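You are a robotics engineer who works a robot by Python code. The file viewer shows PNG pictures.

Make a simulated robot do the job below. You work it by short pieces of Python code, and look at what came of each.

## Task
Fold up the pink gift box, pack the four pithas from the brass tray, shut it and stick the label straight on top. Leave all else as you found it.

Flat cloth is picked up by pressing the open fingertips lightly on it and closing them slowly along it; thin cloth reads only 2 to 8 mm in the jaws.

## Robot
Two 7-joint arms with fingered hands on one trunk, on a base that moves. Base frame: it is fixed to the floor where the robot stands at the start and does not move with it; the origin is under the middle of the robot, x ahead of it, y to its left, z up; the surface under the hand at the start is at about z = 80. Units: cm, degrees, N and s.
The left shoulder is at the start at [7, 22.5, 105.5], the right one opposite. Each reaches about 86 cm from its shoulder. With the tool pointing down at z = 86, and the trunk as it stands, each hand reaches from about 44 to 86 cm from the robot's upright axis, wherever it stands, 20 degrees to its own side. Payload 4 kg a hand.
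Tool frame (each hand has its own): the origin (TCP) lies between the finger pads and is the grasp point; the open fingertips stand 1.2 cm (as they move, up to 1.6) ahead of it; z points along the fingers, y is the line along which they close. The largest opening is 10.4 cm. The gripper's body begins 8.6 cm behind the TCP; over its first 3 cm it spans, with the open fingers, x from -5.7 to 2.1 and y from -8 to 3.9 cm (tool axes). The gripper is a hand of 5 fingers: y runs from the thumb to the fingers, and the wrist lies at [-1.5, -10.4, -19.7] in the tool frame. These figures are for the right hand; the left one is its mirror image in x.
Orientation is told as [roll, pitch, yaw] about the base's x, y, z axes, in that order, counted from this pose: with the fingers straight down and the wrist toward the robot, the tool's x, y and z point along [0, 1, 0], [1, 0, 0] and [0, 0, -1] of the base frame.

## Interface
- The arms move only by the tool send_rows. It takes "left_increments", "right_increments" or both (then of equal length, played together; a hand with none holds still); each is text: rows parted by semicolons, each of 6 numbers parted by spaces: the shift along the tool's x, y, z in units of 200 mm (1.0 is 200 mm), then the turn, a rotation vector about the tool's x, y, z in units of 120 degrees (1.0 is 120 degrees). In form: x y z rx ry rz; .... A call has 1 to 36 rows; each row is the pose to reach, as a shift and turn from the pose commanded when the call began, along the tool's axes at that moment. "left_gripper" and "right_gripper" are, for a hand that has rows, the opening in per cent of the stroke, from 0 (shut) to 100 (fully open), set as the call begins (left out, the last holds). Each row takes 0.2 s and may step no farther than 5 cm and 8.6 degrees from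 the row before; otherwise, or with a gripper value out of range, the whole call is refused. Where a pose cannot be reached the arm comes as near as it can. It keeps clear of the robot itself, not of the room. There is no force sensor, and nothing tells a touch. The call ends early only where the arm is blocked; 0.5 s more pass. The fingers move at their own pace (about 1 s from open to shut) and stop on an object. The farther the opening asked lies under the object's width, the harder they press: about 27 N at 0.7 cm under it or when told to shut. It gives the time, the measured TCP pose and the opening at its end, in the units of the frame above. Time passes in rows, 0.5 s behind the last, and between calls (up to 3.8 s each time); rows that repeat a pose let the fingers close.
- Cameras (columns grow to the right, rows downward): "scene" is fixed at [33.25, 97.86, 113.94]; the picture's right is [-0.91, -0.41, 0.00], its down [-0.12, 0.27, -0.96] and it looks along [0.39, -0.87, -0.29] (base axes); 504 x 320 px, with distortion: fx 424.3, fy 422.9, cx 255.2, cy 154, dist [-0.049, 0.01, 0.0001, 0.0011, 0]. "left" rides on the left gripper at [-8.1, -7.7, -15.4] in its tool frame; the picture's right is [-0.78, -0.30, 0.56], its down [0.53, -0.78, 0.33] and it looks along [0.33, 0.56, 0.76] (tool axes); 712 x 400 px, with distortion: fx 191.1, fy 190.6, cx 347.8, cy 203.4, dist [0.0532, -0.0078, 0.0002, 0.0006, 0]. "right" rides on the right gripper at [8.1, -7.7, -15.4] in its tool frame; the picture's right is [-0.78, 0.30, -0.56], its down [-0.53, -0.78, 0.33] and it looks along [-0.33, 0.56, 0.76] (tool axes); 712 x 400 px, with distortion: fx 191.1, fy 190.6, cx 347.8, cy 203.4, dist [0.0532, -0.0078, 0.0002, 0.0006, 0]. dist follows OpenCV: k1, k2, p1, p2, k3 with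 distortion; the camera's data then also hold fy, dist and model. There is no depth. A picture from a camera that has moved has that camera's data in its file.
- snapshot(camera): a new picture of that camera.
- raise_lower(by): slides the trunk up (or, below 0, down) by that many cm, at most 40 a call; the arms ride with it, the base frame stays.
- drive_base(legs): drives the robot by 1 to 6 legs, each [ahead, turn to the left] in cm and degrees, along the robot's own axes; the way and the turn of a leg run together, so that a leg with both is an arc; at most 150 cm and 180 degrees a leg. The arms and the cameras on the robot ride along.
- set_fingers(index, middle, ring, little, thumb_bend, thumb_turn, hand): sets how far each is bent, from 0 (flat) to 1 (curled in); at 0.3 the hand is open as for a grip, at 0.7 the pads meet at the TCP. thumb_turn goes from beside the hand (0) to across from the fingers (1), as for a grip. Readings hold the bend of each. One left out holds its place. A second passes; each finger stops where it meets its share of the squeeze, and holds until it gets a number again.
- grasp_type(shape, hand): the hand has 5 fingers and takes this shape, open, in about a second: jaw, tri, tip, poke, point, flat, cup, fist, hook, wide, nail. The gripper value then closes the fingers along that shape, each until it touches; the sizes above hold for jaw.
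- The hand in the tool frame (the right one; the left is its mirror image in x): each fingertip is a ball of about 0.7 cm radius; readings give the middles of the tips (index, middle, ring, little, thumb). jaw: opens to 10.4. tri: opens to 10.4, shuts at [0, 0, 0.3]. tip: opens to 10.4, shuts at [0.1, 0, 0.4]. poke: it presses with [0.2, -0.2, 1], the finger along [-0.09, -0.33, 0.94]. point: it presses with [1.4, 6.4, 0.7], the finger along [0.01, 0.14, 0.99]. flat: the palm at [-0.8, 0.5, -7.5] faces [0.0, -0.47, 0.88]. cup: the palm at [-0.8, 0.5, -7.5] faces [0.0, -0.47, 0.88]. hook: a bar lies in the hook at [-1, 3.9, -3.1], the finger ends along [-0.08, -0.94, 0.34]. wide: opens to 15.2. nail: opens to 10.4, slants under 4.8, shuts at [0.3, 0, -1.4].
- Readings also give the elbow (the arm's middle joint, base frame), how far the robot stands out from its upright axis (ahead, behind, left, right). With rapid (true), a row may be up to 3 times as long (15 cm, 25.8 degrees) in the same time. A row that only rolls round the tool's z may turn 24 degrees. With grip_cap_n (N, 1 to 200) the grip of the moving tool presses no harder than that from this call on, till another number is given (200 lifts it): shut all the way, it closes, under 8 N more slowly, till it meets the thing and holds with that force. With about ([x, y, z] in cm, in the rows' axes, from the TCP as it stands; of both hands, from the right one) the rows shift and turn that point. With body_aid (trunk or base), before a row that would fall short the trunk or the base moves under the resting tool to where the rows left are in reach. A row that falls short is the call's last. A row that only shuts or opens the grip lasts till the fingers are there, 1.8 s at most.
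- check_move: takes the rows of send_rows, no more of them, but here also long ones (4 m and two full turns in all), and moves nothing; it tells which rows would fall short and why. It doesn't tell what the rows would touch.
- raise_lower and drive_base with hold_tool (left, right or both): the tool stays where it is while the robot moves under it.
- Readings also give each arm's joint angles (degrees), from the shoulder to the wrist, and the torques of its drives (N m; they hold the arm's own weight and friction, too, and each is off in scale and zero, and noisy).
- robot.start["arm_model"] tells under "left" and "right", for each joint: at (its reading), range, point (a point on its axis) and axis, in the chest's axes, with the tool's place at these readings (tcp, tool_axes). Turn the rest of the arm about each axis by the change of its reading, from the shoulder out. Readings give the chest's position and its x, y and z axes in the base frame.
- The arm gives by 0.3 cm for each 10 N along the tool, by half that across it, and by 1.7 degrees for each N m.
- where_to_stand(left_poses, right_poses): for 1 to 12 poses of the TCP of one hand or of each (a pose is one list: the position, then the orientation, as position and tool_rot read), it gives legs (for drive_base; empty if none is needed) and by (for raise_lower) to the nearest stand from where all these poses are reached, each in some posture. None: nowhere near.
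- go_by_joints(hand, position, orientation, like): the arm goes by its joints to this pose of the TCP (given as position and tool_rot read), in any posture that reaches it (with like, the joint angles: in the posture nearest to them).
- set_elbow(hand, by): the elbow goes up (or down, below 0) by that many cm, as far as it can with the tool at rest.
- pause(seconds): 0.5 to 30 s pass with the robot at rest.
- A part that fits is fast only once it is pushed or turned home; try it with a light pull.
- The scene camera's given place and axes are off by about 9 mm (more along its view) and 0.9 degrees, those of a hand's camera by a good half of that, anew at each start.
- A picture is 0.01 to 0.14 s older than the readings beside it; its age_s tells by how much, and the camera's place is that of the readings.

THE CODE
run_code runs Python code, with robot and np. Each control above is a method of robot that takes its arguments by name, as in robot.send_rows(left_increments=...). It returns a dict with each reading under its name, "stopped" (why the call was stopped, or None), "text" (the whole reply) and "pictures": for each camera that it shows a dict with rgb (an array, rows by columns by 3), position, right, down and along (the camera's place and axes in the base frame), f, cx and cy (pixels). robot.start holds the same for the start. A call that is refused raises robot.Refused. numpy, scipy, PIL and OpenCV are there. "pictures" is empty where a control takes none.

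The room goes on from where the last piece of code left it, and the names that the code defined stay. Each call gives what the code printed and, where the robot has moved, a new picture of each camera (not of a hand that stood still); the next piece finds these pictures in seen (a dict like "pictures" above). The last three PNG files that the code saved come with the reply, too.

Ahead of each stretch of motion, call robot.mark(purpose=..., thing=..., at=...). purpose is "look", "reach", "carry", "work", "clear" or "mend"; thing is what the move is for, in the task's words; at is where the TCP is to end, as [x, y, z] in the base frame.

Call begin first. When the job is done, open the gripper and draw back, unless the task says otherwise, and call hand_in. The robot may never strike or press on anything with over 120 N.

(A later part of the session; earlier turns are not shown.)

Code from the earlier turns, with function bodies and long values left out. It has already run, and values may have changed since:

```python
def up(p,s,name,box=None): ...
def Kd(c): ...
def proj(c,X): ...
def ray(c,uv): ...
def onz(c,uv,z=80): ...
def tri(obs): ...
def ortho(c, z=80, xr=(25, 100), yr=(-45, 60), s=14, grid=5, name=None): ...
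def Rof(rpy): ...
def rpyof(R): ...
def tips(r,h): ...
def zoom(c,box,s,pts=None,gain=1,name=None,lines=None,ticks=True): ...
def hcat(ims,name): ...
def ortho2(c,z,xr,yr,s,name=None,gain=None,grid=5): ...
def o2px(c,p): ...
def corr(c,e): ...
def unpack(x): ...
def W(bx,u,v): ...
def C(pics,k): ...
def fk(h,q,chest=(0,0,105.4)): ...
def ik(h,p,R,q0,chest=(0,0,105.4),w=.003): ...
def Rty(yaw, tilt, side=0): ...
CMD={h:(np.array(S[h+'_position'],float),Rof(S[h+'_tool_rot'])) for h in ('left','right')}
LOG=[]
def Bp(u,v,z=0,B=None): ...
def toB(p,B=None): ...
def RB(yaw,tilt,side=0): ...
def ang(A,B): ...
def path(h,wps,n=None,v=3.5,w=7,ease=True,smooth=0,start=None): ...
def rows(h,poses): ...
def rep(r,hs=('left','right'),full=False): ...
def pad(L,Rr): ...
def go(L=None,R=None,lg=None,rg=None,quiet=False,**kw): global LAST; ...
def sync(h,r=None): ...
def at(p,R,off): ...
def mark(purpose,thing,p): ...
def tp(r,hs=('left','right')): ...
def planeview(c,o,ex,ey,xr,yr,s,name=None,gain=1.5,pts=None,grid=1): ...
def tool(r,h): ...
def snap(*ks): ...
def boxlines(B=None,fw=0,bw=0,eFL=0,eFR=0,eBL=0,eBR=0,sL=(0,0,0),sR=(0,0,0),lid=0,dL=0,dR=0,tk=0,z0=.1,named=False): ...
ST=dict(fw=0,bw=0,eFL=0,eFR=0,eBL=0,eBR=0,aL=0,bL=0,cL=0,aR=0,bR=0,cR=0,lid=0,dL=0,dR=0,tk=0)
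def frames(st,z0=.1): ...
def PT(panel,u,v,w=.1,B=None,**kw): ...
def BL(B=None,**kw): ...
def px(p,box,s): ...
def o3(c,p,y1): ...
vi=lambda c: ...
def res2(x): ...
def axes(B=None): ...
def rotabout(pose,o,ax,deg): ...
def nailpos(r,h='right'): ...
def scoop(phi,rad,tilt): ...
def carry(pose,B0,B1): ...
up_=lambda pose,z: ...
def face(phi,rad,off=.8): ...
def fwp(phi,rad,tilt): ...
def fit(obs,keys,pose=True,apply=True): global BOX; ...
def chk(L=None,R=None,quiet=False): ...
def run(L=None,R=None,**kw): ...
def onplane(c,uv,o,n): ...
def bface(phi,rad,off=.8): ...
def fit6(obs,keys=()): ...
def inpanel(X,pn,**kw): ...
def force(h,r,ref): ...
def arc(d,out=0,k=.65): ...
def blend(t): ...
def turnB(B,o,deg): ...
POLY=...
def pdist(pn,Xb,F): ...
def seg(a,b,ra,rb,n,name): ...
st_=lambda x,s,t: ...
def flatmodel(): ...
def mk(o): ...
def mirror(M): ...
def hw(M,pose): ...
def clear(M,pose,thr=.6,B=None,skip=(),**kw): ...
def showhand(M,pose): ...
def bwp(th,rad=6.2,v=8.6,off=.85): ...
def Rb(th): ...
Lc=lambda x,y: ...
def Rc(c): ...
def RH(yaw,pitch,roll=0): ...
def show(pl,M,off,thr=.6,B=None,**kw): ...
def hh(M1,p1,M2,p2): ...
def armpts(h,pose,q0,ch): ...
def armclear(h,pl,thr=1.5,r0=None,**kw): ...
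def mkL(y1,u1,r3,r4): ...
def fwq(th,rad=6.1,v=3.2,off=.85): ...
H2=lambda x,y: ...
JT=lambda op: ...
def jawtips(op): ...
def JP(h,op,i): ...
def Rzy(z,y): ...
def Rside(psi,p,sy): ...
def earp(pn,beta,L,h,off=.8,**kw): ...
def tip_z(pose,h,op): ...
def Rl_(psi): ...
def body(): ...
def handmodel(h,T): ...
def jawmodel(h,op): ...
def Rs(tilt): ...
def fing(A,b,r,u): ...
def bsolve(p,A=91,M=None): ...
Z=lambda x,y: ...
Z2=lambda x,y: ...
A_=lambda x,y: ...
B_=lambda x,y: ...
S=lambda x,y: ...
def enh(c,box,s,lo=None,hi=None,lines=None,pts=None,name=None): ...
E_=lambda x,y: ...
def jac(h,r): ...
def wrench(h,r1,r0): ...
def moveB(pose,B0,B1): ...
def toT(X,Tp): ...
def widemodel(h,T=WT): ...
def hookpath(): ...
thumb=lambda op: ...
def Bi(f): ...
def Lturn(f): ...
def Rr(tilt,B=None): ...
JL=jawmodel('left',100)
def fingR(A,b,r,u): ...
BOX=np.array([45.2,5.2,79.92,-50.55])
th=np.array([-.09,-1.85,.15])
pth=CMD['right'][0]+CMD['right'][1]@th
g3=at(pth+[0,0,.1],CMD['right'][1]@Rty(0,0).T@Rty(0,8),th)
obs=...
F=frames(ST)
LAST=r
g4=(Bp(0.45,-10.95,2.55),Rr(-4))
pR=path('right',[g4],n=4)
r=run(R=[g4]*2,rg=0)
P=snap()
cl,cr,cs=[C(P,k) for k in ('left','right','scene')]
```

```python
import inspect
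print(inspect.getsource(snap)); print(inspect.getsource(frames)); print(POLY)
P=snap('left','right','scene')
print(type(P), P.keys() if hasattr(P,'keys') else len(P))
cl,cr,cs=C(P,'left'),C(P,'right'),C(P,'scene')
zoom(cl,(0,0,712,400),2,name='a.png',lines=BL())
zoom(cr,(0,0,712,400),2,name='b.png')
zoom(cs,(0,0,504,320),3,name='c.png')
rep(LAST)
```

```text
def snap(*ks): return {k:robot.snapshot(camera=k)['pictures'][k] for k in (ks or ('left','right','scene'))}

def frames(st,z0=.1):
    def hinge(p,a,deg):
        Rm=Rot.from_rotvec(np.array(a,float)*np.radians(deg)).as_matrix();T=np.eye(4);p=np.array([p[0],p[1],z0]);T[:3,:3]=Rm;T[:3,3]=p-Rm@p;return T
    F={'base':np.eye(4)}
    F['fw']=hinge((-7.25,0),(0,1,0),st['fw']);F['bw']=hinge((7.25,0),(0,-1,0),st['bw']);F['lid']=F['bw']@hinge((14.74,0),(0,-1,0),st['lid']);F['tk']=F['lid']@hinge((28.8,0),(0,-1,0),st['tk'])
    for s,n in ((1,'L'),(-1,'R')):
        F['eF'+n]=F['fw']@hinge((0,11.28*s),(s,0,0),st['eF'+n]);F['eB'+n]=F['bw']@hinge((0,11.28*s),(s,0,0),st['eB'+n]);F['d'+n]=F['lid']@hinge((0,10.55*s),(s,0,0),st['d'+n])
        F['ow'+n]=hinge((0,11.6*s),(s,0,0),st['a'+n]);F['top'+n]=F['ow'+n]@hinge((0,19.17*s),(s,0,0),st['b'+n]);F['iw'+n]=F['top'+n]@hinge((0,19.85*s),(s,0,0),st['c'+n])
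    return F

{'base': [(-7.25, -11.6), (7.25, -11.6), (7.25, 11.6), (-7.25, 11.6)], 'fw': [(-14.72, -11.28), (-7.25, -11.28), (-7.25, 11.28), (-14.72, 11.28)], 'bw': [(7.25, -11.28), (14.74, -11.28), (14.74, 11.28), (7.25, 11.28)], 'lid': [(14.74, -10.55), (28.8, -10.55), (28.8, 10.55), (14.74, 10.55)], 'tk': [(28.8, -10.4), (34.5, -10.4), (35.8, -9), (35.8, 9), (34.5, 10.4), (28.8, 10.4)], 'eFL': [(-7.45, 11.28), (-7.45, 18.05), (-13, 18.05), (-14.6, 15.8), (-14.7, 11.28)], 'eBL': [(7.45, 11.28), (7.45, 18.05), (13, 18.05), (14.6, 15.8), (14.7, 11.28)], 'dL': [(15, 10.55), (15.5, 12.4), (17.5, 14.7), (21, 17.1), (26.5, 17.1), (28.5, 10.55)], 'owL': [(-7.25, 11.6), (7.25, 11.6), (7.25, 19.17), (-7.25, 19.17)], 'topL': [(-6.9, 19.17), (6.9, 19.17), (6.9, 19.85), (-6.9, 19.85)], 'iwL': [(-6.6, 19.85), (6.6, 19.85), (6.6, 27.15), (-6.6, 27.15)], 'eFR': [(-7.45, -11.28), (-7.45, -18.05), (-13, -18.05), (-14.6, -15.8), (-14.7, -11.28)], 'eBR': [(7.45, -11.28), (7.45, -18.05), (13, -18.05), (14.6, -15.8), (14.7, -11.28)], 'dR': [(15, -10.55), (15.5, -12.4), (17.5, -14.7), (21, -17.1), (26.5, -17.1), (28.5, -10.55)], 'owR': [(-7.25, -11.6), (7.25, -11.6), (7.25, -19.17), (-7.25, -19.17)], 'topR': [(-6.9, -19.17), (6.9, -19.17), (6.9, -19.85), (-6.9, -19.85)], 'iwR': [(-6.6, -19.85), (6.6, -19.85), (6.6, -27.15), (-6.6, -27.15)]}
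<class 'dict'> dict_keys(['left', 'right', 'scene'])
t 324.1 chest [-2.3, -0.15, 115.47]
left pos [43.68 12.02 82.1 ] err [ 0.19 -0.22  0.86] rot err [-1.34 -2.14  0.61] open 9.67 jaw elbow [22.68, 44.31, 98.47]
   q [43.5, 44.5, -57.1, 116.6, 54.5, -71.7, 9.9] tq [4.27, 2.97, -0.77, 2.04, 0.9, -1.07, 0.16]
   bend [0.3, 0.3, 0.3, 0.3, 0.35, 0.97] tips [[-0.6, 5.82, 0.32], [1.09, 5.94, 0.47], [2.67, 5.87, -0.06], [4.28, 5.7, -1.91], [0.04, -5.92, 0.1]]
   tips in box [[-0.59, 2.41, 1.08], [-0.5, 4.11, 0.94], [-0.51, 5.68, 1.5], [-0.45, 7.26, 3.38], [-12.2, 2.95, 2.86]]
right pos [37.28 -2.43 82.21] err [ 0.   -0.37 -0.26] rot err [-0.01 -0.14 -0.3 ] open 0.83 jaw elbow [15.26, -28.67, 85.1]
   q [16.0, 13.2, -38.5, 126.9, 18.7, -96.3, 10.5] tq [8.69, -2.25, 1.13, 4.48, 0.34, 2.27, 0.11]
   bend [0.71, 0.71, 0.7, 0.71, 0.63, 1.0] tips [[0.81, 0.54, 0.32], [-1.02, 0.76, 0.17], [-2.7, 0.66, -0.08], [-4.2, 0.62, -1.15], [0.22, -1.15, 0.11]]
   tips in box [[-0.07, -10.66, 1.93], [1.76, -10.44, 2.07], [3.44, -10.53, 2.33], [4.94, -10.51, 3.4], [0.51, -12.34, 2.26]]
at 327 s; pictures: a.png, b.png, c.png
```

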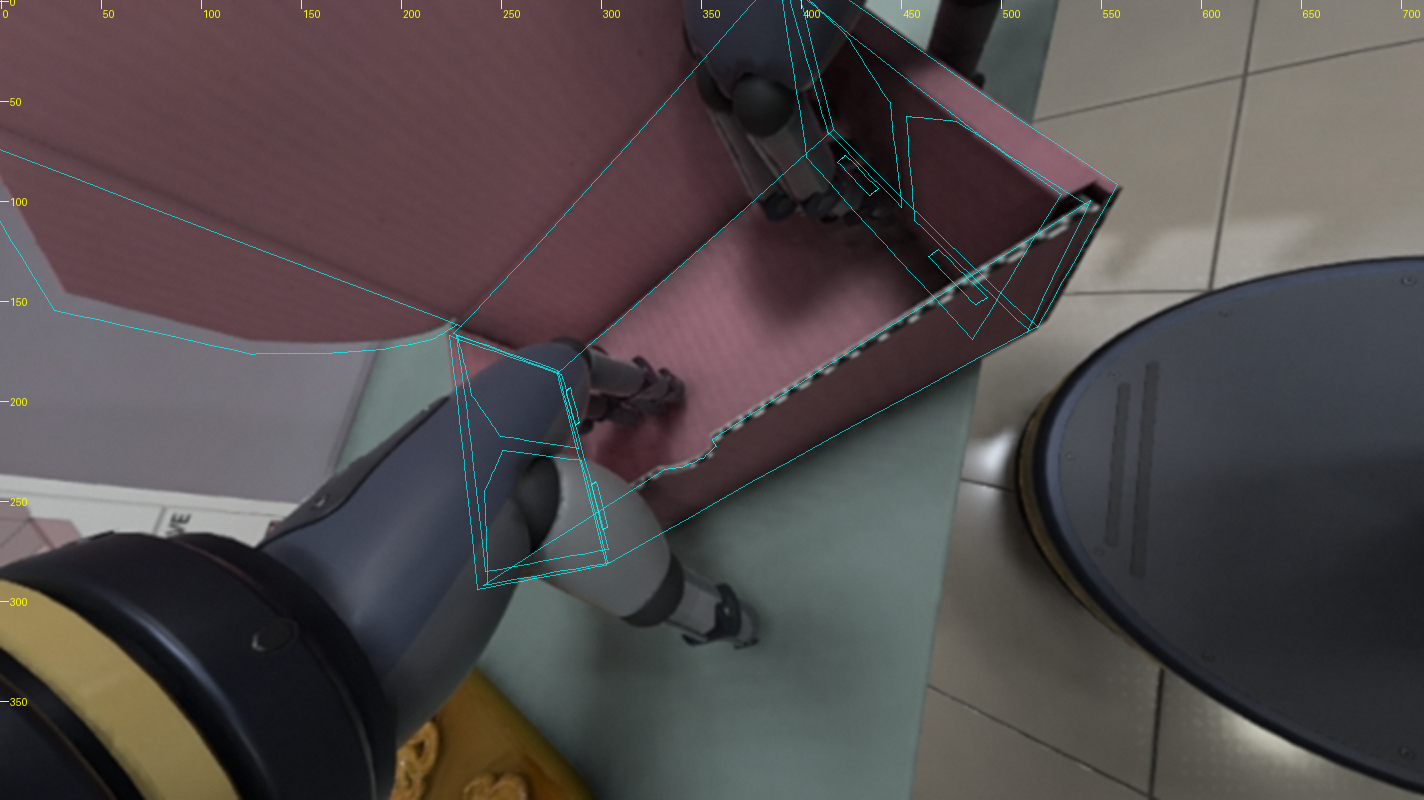

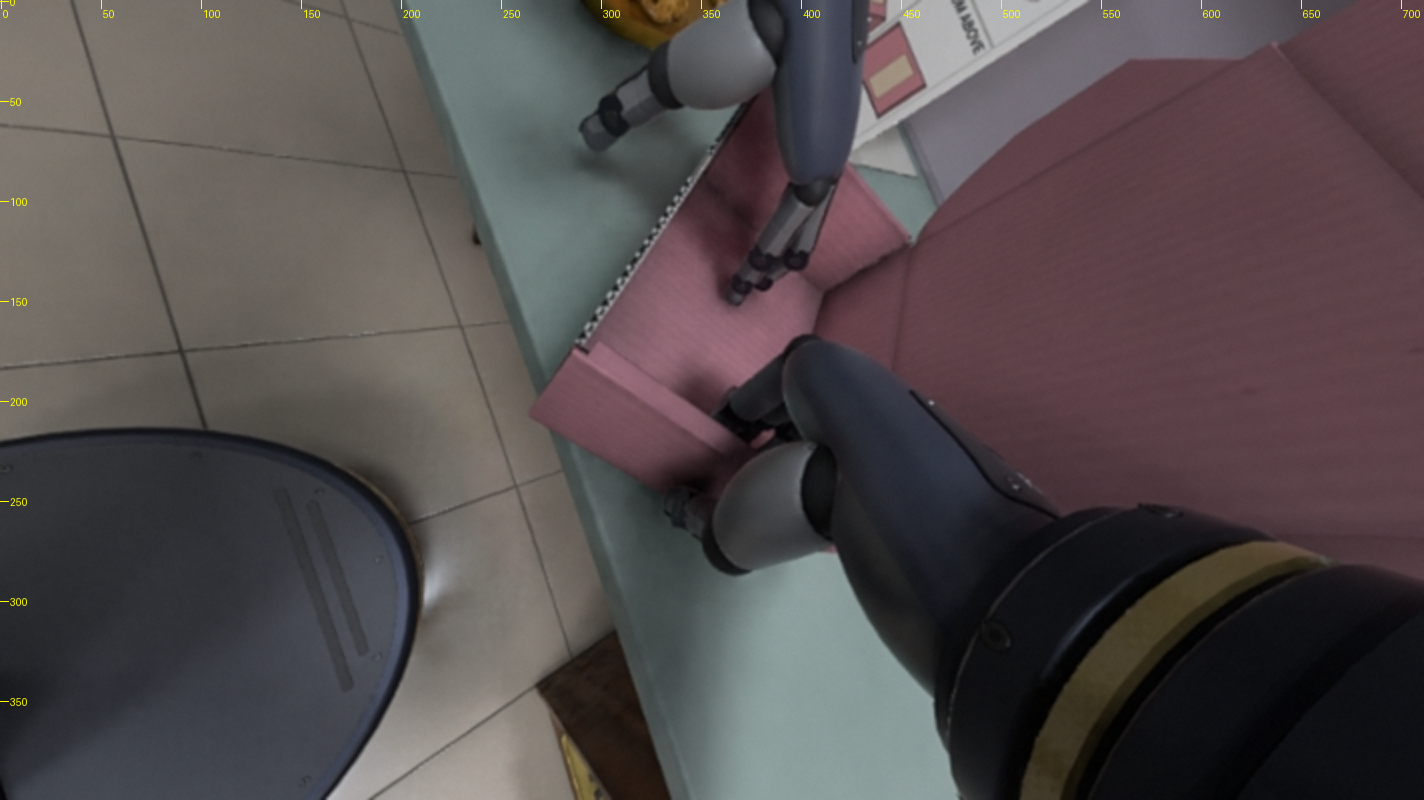

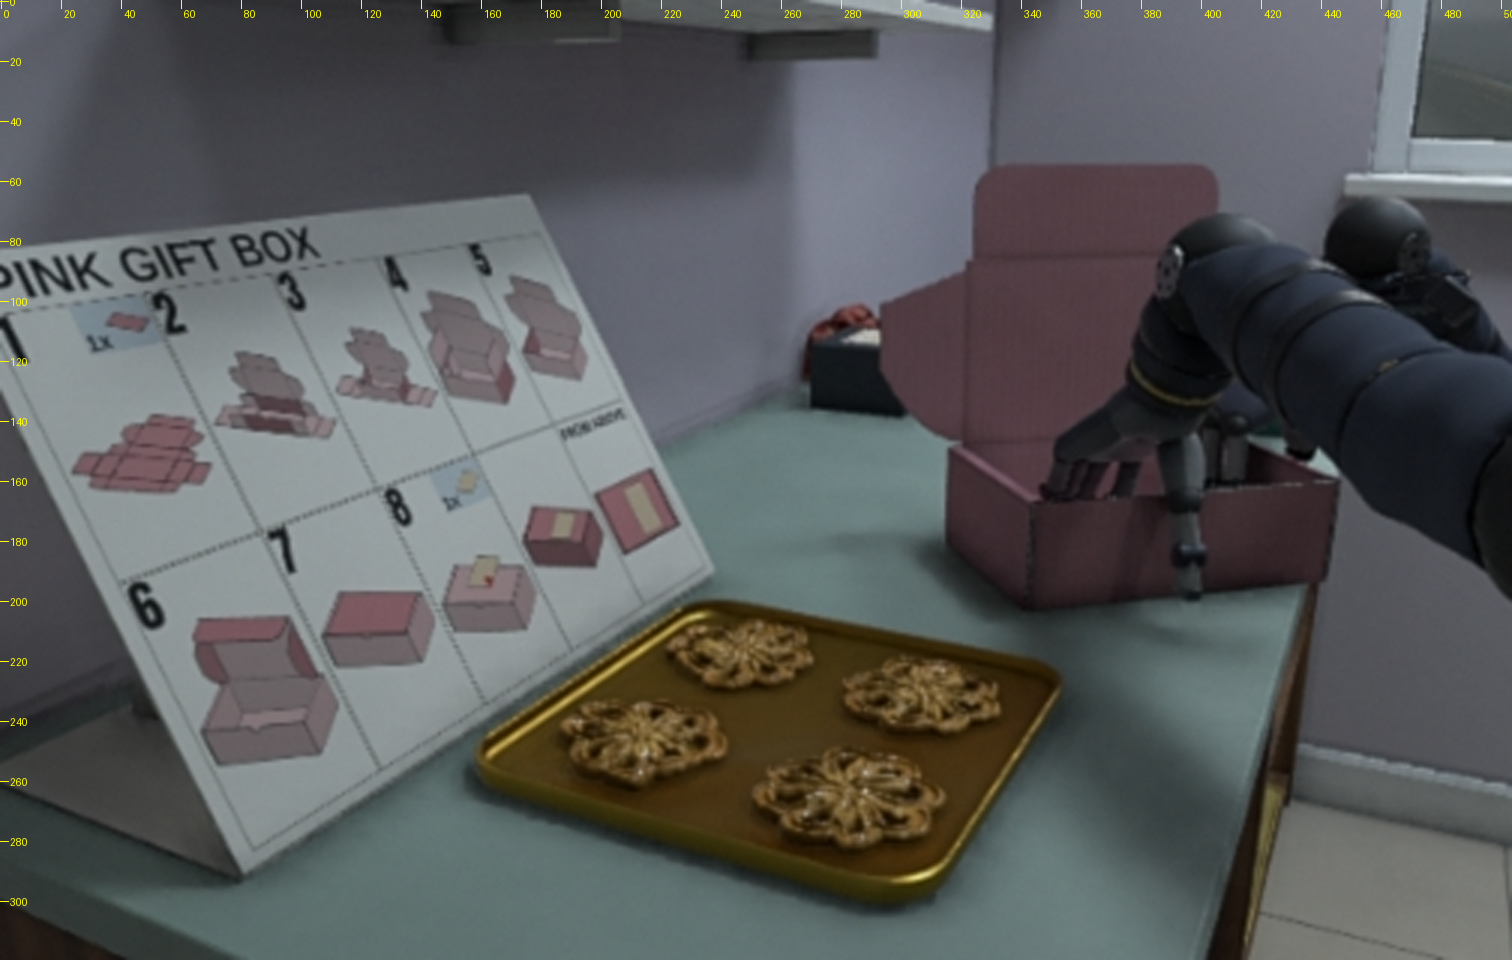

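```python
ST.update(aR=90,bR=90,cR=90)
a=enh(cr,(250,150,390,270),8,name=None)
b=enh(cr,(250,150,390,270),8,lines=BL())
hcat([a,b],'a.png')
a=enh(cl,(420,0,580,170),6)
b=enh(cl,(420,0,580,170),6,lines=BL())
hcat([a,b],'b.png')
enh(cs,(300,130,460,215),9,name='c.png')
```

```text
at 327 s; pictures: b.png, c.png
```

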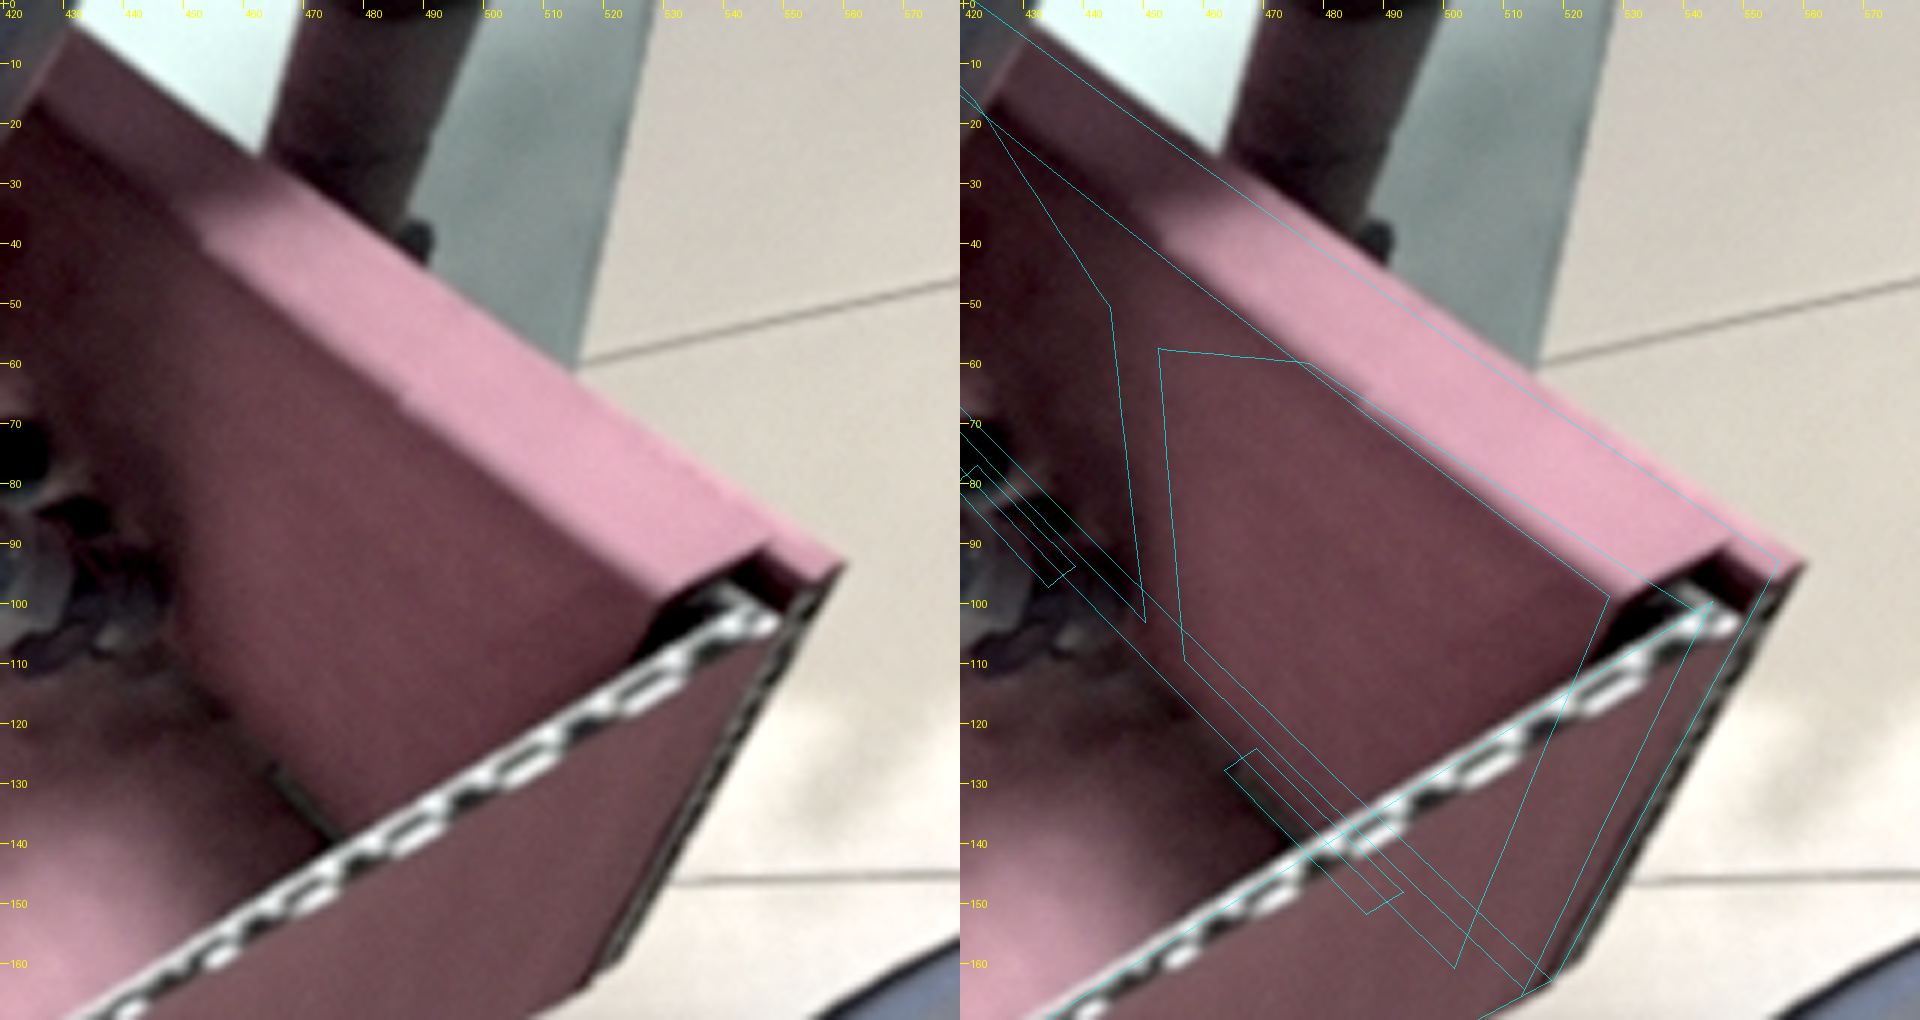

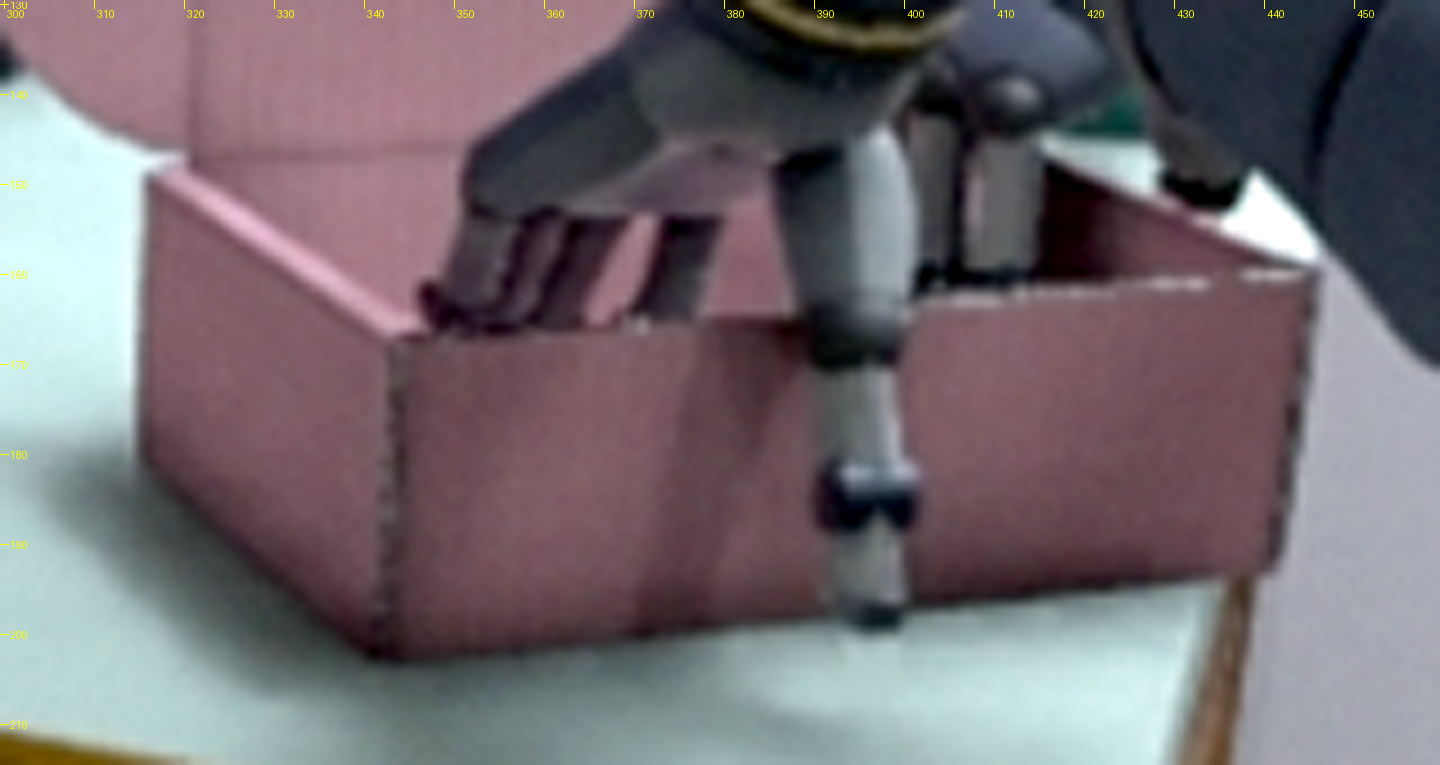

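```python
ML=jawmodel('left',35); MR=jawmodel('right',5)
pr=(np.array(LAST['right_position']),Rof(LAST['right_tool_rot']))
for yaw,tilt,side,u in [(10,12,0,-4.6),(0,12,0,-4.6),(10,20,0,-4.6),(10,12,0,-4.0),(10,20,0,-4.0),(0,20,0,-4.0),(10,25,0,-3.8)]:
    R=RB(yaw,tilt,side); p=at(Bp(u,-10.95,8.5),R,[-.6,2.45,.35])
    print(yaw,tilt,side,u,p[0],clear(ML,p,.6),hh(ML,p,MR,pr))
```

```text
10 12 0 -4.6 [32.57  3.89 88.25] {'idx-eFR+': 0.3, 'idx-owR+': 0.3, 'idx-topR-': 0.0, 'idx-iwR+': 0.1} (1.2, np.str_('idx2'), np.str_('palm'))
0 12 0 -4.6 [32.95  4.11 88.25] {'idx-eFR+': 0.3, 'idx-owR+': 0.3, 'idx-topR-': 0.0, 'idx-iwR+': 0.1} (1.2, np.str_('idx2'), np.str_('palm'))
10 20 0 -4.6 [32.6   3.86 87.91] {'idx-eFR+': 0.3, 'idx-owR+': 0.3, 'idx-topR-': 0.0, 'idx-iwR+': 0.1} (1.8, np.str_('idx2'), np.str_('palm'))
10 12 0 -4.0 [32.95  3.42 88.25] {'idx-eFR+': 0.3, 'idx-owR+': 0.3, 'idx-topR-': 0.0, 'idx-iwR+': 0.1} (0.6, np.str_('idx2'), np.str_('palm'))
10 20 0 -4.0 [32.99  3.39 87.91] {'idx-eFR+': 0.3, 'idx-owR+': 0.3, 'idx-topR-': 0.0, 'idx-iwR+': 0.1} (1.2, np.str_('idx2'), np.str_('palm'))
0 20 0 -4.0 [33.36  3.61 87.91] {'idx-eFR+': 0.3, 'idx-owR+': 0.3, 'idx-topR-': 0.0, 'idx-iwR+': 0.1} (1.2, np.str_('idx2'), np.str_('palm'))
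10 25 0 -3.8 [33.16  3.2  87.7 ] {'th-fw-': 0.4, 'idx-eFR+': 0.3, 'th-eFR+': 0.5, 'idx-owR+': 0.3, 'th-owR+': 0.5, 'idx-topR-': 0.0, 'idx-iwR+': 0.1} (1.3, np.str_('idx2'), np.str_('palm'))
at 327 s; pictures: none, as the robot has not moved
```

```python
Rp=RB(10,17); OFF=[-.6,2.45,.35]
hov=at(Bp(-4.5,-10.9,9.6),Rp,OFF)
p0,Rl0=CMD['left']
w1=(p0+[0,0,9.5],Rl0)
w2=at(Bp(-4.5,-6,10.6),Rp,OFF)
L=path('left',[w1,w2,hov],v=3.5,smooth=0.5)
Rr_=path('right',[(np.array(LAST['right_position'])+[0,0,-.03],CMD['right'][1])],n=3)
for p in L: print(np.round(toB(p[0]),1),clear(ML,p,.5),hh(ML,p,MR,pr))
print(chk(L,Rr_))
```

```text
[-6.6  3.   3. ] {} (7.4, np.str_('palm'), np.str_('palm'))
[-6.6  3.   6.4] {} (7.7, np.str_('idx2'), np.str_('palm'))
[-6.6  2.9  9.6] {} (7.9, np.str_('idx2'), np.str_('palm'))
[-6.7  1.6 10.7] {} (7.2, np.str_('idx'), np.str_('palm'))
[-6.8 -0.5 10.6] {} (5.7, np.str_('idx'), np.str_('palm'))
[-6.9 -2.5 10.4] {} (4.3, np.str_('idx'), np.str_('palm'))
[-7.  -4.6 10.3] {} (3.2, np.str_('idx'), np.str_('palm'))
[-7.  -7.1 10. ] {} (2.3, np.str_('idx'), np.str_('palm'))
[-7.  -9.6  9.5] {} (1.8, np.str_('idx'), np.str_('palm'))
[ -7.  -10.7   9.2] {} (1.6, np.str_('idx2'), np.str_('palm'))
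10 rows: left hand would fall short: row 8, 9, 10 (row 8: joint 4 at its end (1 is at the shoulder); short by 1.8 cm and 3.0 degrees; the last pose is in reach with the trunk moved by 5.0 cm; with body_aid the robot looks for a place from which the rows are in reach)
False
at 329 s; pictures: scene
```

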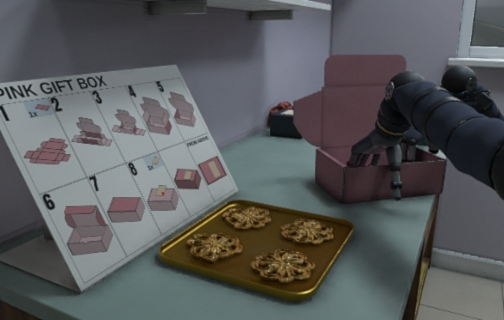

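```python
B0=BOX.copy(); B1=np.array([54.5,0.,79.92,0.])
pr_act=(np.array(LAST['right_position']),CMD['right'][1])
def Bi(s): return B0+(B1-B0)*s
n=12
wt=np.ones(n);wt[0]=.5;wt[-1]=.35;wt[-2]=.75;S=np.cumsum(wt)/wt.sum()
ML=jawmodel('left',35)
Lb=path('left',[w1],n=3,ease=False)
Lb=[(p0+[0,0,2.6],Rl0),(p0+[0,0,6.4],Rl0),(p0+[0,0,9.6],Rl0)]
Lrel=path('left',[w2,hov],n=n,start=Lb[-1],smooth=.5)
L=Lb+[carry(p,B0,Bi(s)) for p,s in zip(Lrel,S)]
Rr_=[(pr_act[0]+[0,0,.2],pr_act[1])]*2+[carry((pr_act[0]+[0,0,.25*(i<n-1)+.0],pr_act[1]),B0,Bi(s)) for i,s in enumerate(np.r_[S[1:],1.][:0].tolist()+S.tolist())]
Rr_=[Rr_[0]]+Rr_
print(len(L),len(Rr_))
for a,b,s in zip(L,Rr_,[0,0,0]+list(S)): print(np.round(a[0],1),np.round(b[0],1),clear(ML,a,.5,B=Bi(s)),hh(ML,a,MR,b))
print(chk(L,Rr_))
print(armclear('right',[Rr_[-1]],3,B=B1),armclear('left',[L[-1]],3,B=B1))
```

```text
15 15
[43.5 12.2 83.8] [37.3 -2.4 82.4] {} (7.5, np.str_('palm'), np.str_('palm'))
[43.5 12.2 87.6] [37.3 -2.4 82.4] {} (7.7, np.str_('idx2'), np.str_('palm'))
[43.5 12.2 90.8] [37.3 -2.4 82.4] {} (8.3, np.str_('idx2'), np.str_('palm'))
[43.2 11.6 90.8] [38.  -3.  82.5] {} (7.8, np.str_('idx2'), np.str_('palm'))
[42.7 10.  90.7] [39.6 -4.1 82.5] {} (7.0, np.str_('idx'), np.str_('palm'))
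[42.4  8.3 90.6] [41.2 -5.2 82.5] {} (6.1, np.str_('idx'), np.str_('palm'))
[42.2  6.5 90.5] [42.8 -6.2 82.5] {} (5.3, np.str_('idx'), np.str_('palm'))
[42.3  4.5 90.4] [44.5 -7.1 82.5] {} (4.5, np.str_('idx'), np.str_('palm'))
[42.5  2.5 90.3] [46.2 -8.  82.5] {} (3.8, np.str_('idx'), np.str_('palm'))
[43.   0.3 90.3] [48.  -8.8 82.5] {} (3.2, np.str_('idx'), np.str_('palm'))
[43.7 -2.  90.1] [49.7 -9.5 82.5] {} (2.7, np.str_('idx'), np.str_('palm'))
[44.6 -4.6 89.9] [ 51.5 -10.1  82.5] {} (2.3, np.str_('idx'), np.str_('palm'))
[45.8 -7.5 89.5] [ 53.3 -10.7  82.5] {} (2.0, np.str_('idx'), np.str_('palm'))
[46.9 -9.7 89.3] [ 54.6 -11.   82.5] {} (1.7, np.str_('idx'), np.str_('palm'))
[ 47.5 -10.7  89.1] [ 55.2 -11.2  82.2] {} (1.6, np.str_('idx2'), np.str_('palm'))
15 rows: every row is in reach
True
[({'arm-dR+': 2.5}, np.float64(0.01))] [({}, np.float64(0.0))]
at 331 s; pictures: scene
```

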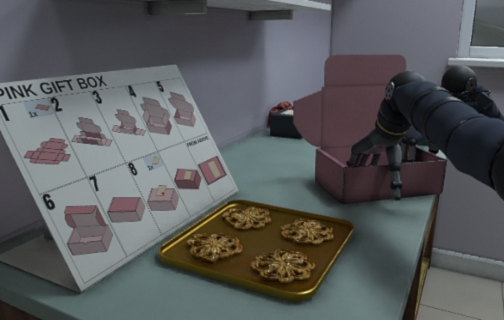

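```python
mark('carry','pink gift box',Rr_[-1][0])
r=go(L,Rr_,lg=35)
BOX=B1.copy(); r_hov=r
print(np.round(toB(tips(r,'left')),2),np.round(toB(tips(r,'right')),2))
P=snap(); cl,cr,cs=C(P,'left'),C(P,'right'),C(P,'scene')
zoom(cl,(150,50,600,400),3,name='a.png',lines=BL())
zoom(cr,(150,50,600,400),3,name='b.png',lines=BL())
```

```text
t 334.4 chest [-2.14, 0.06, 115.57]
left pos [ 47.4  -10.71  89.26] err [-0.09  0.02  0.12] rot err [ 0.15 -0.28  0.03] open 3.53 jaw elbow [30.57, 17.44, 95.26]
   q [50.7, -5.5, -74.7, 98.3, -7.1, -110.6, 78.8] tq [13.19, -5.46, 5.25, 4.86, -0.82, 0.26, 0.16]
   bend [0.56, 0.56, 0.56, 0.56, 0.56, 1.0] tips [[-0.59, 2.48, 0.44], [1.1, 2.44, 0.38], [2.75, 2.57, -0.01], [4.23, 2.79, -1.22], [0.01, -2.58, 0.33]]
   tips in box [[15.31, -6.78, 9.66], [13.81, -6.0, 9.7], [12.38, -5.18, 10.12], [11.02, -4.58, 11.34], [12.39, -10.72, 8.26]]
right pos [ 55.31 -11.45  82.31] err [ 0.08 -0.27  0.1 ] rot err [ 0.3   0.3  -0.32] open 0.71 jaw elbow [29.28, -31.93, 95.05]
   q [46.4, 18.2, -31.8, 73.7, 66.4, -92.0, -60.1] tq [14.04, 2.08, 3.32, 3.22, 0.26, 0.68, -0.24]
   bend [0.7, 0.71, 0.71, 0.71, 0.64, 1.0] tips [[0.76, 0.77, 0.37], [-1.01, 0.54, 0.11], [-2.71, 0.5, -0.25], [-4.2, 0.62, -1.15], [0.19, -1.05, 0.18]]
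   tips in box [[18.12, -3.15, 1.98], [19.42, -1.93, 2.24], [20.52, -0.63, 2.59], [21.35, 0.63, 3.48], [19.87, -3.87, 2.28]]
[[ -4.54 -10.86   9.66]
 [ -4.89  -9.2    9.7 ]
 [ -5.17  -7.58  10.12]
 [ -5.57  -6.15  11.34]
 [ -9.43 -11.11   8.26]] [[  0.05 -10.7    1.98]
 [  1.82 -10.92   2.24]
 [  3.52 -10.95   2.59]
 [  5.02 -10.78   3.48]
 [  0.61 -12.51   2.28]]
at 334 s; pictures: scene, right, left, a.png, b.png
```

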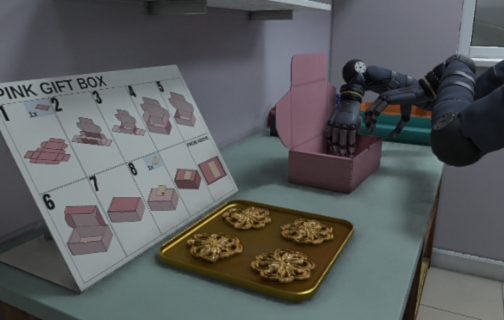

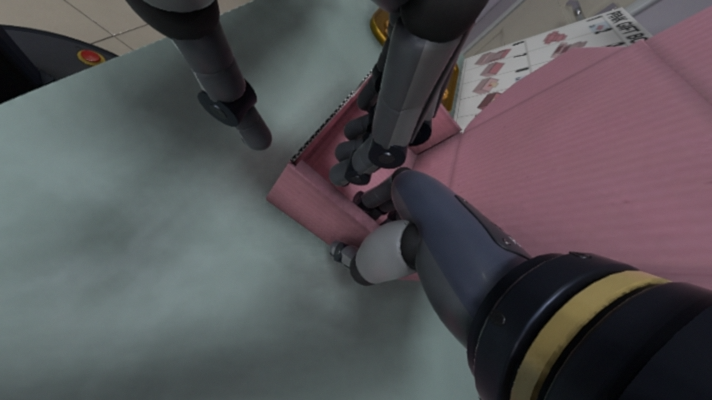

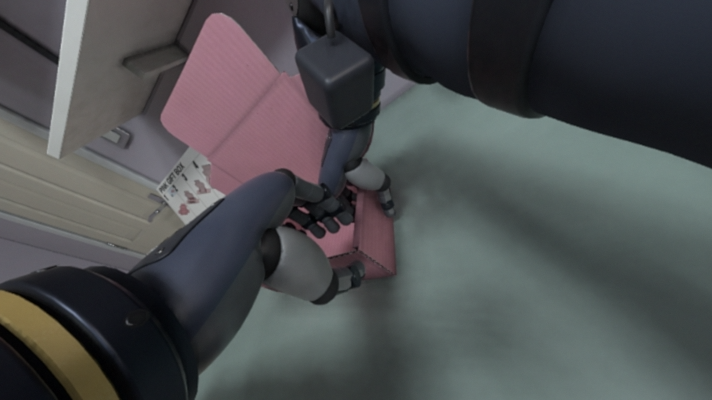

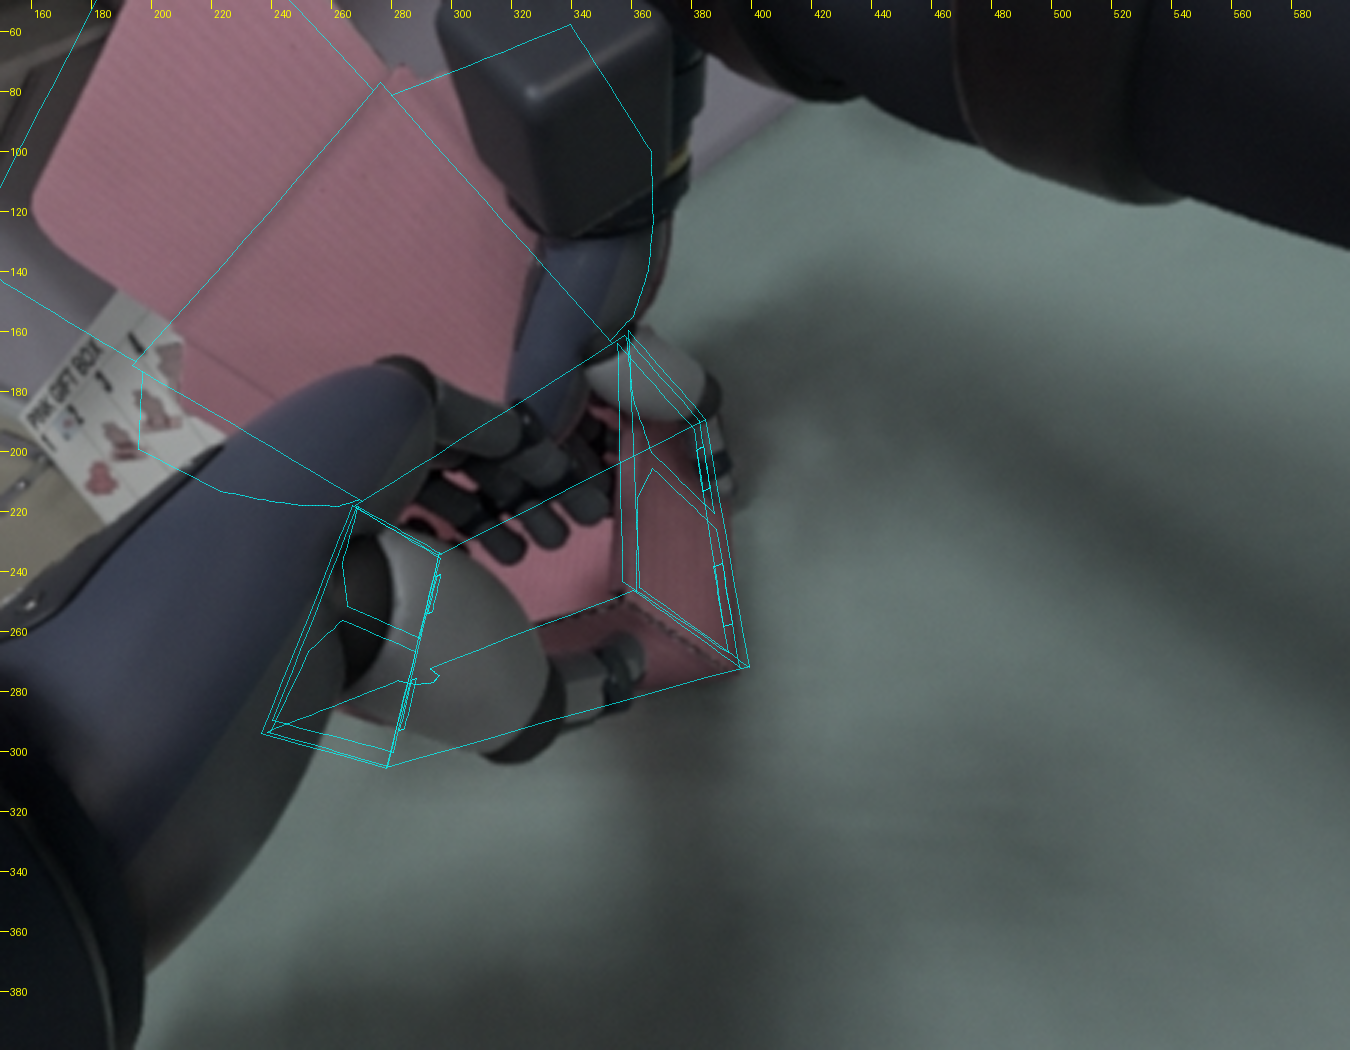

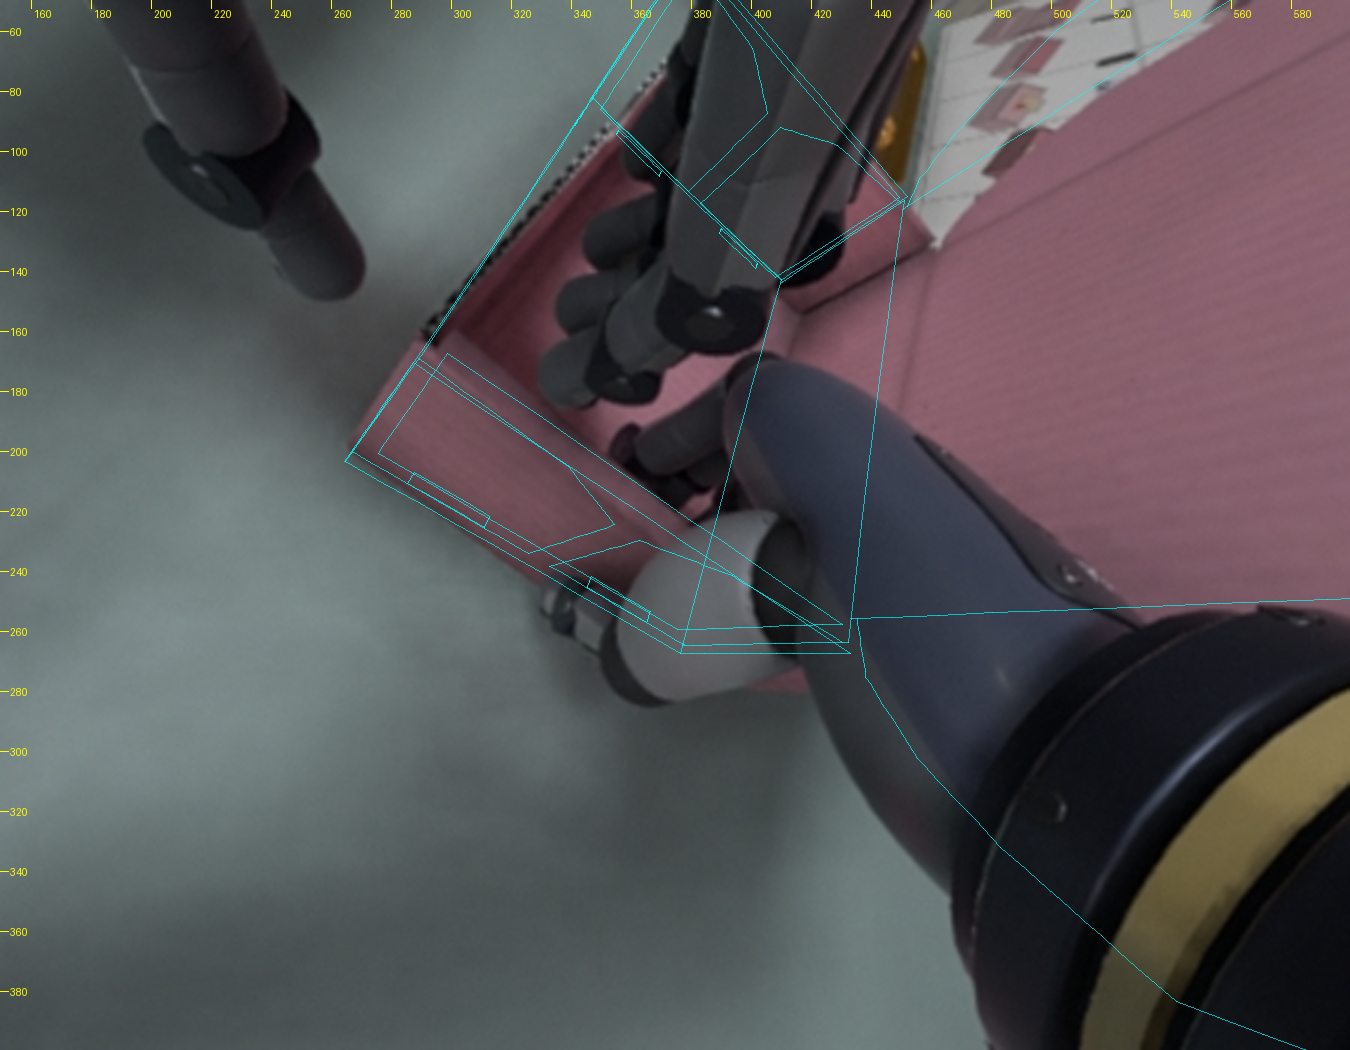

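```python
obs=[(cr,'owR',(-7.25,-11.6,0),(265.5,198.5)),(cr,'bw',(14.74,11.28),(462,132)),(cr,'base',(7.1,10.8,.15),(417.3,154)),(cr,'owR',(-7.25,-19.17,0),(288,163)),
(cl,'lid',(28.8,-10.55),(280,72)),(cl,'lid',(28.8,10.55),(209.7,164.7)),(cl,'owR',(-7.25,-11.6,0),(396,276.5))]
fit(obs,['lid'])
x=fit6(obs,['lid'])
a=enh(cr,(250,120,420,260),6,lines=BL()); b=enh(cl,(310,170,410,300),6,lines=BL())
hcat([a,b],'a.png')
a=enh(cr,(250,120,420,260),6); b=enh(cl,(310,170,410,300),6)
hcat([a,b],'b.png')
enh(cs,(260,40,420,210),6,lines=BL(),name='c.png')
print(np.round(toB(tips(r,'left')),2),np.round(toB(tips(r,'right')),2))
```

```text
box [55.56 -0.32 79.92 -6.59] {'lid': 1.7} res [0.6, 2.2, 3.7, 0.1, 0.4, 7.9, 1.9]
[55.61 -0.29 79.91  0.16 -0.34 -6.72  1.62] [0.6 1.6 3.6 0.3 0.4 8.4 1.8]
[[ -4.35 -11.11   9.66]
 [ -4.89  -9.51   9.7 ]
 [ -5.35  -7.93  10.12]
 [ -5.92  -6.55  11.34]
 [ -9.18 -11.93   8.26]] [[  0.19 -10.43   1.98]
 [  1.97 -10.45   2.24]
 [  3.67 -10.28   2.59]
 [  5.13  -9.94   3.48]
 [  0.96 -12.16   2.28]]
at 334 s; pictures: a.png, b.png, c.png
```

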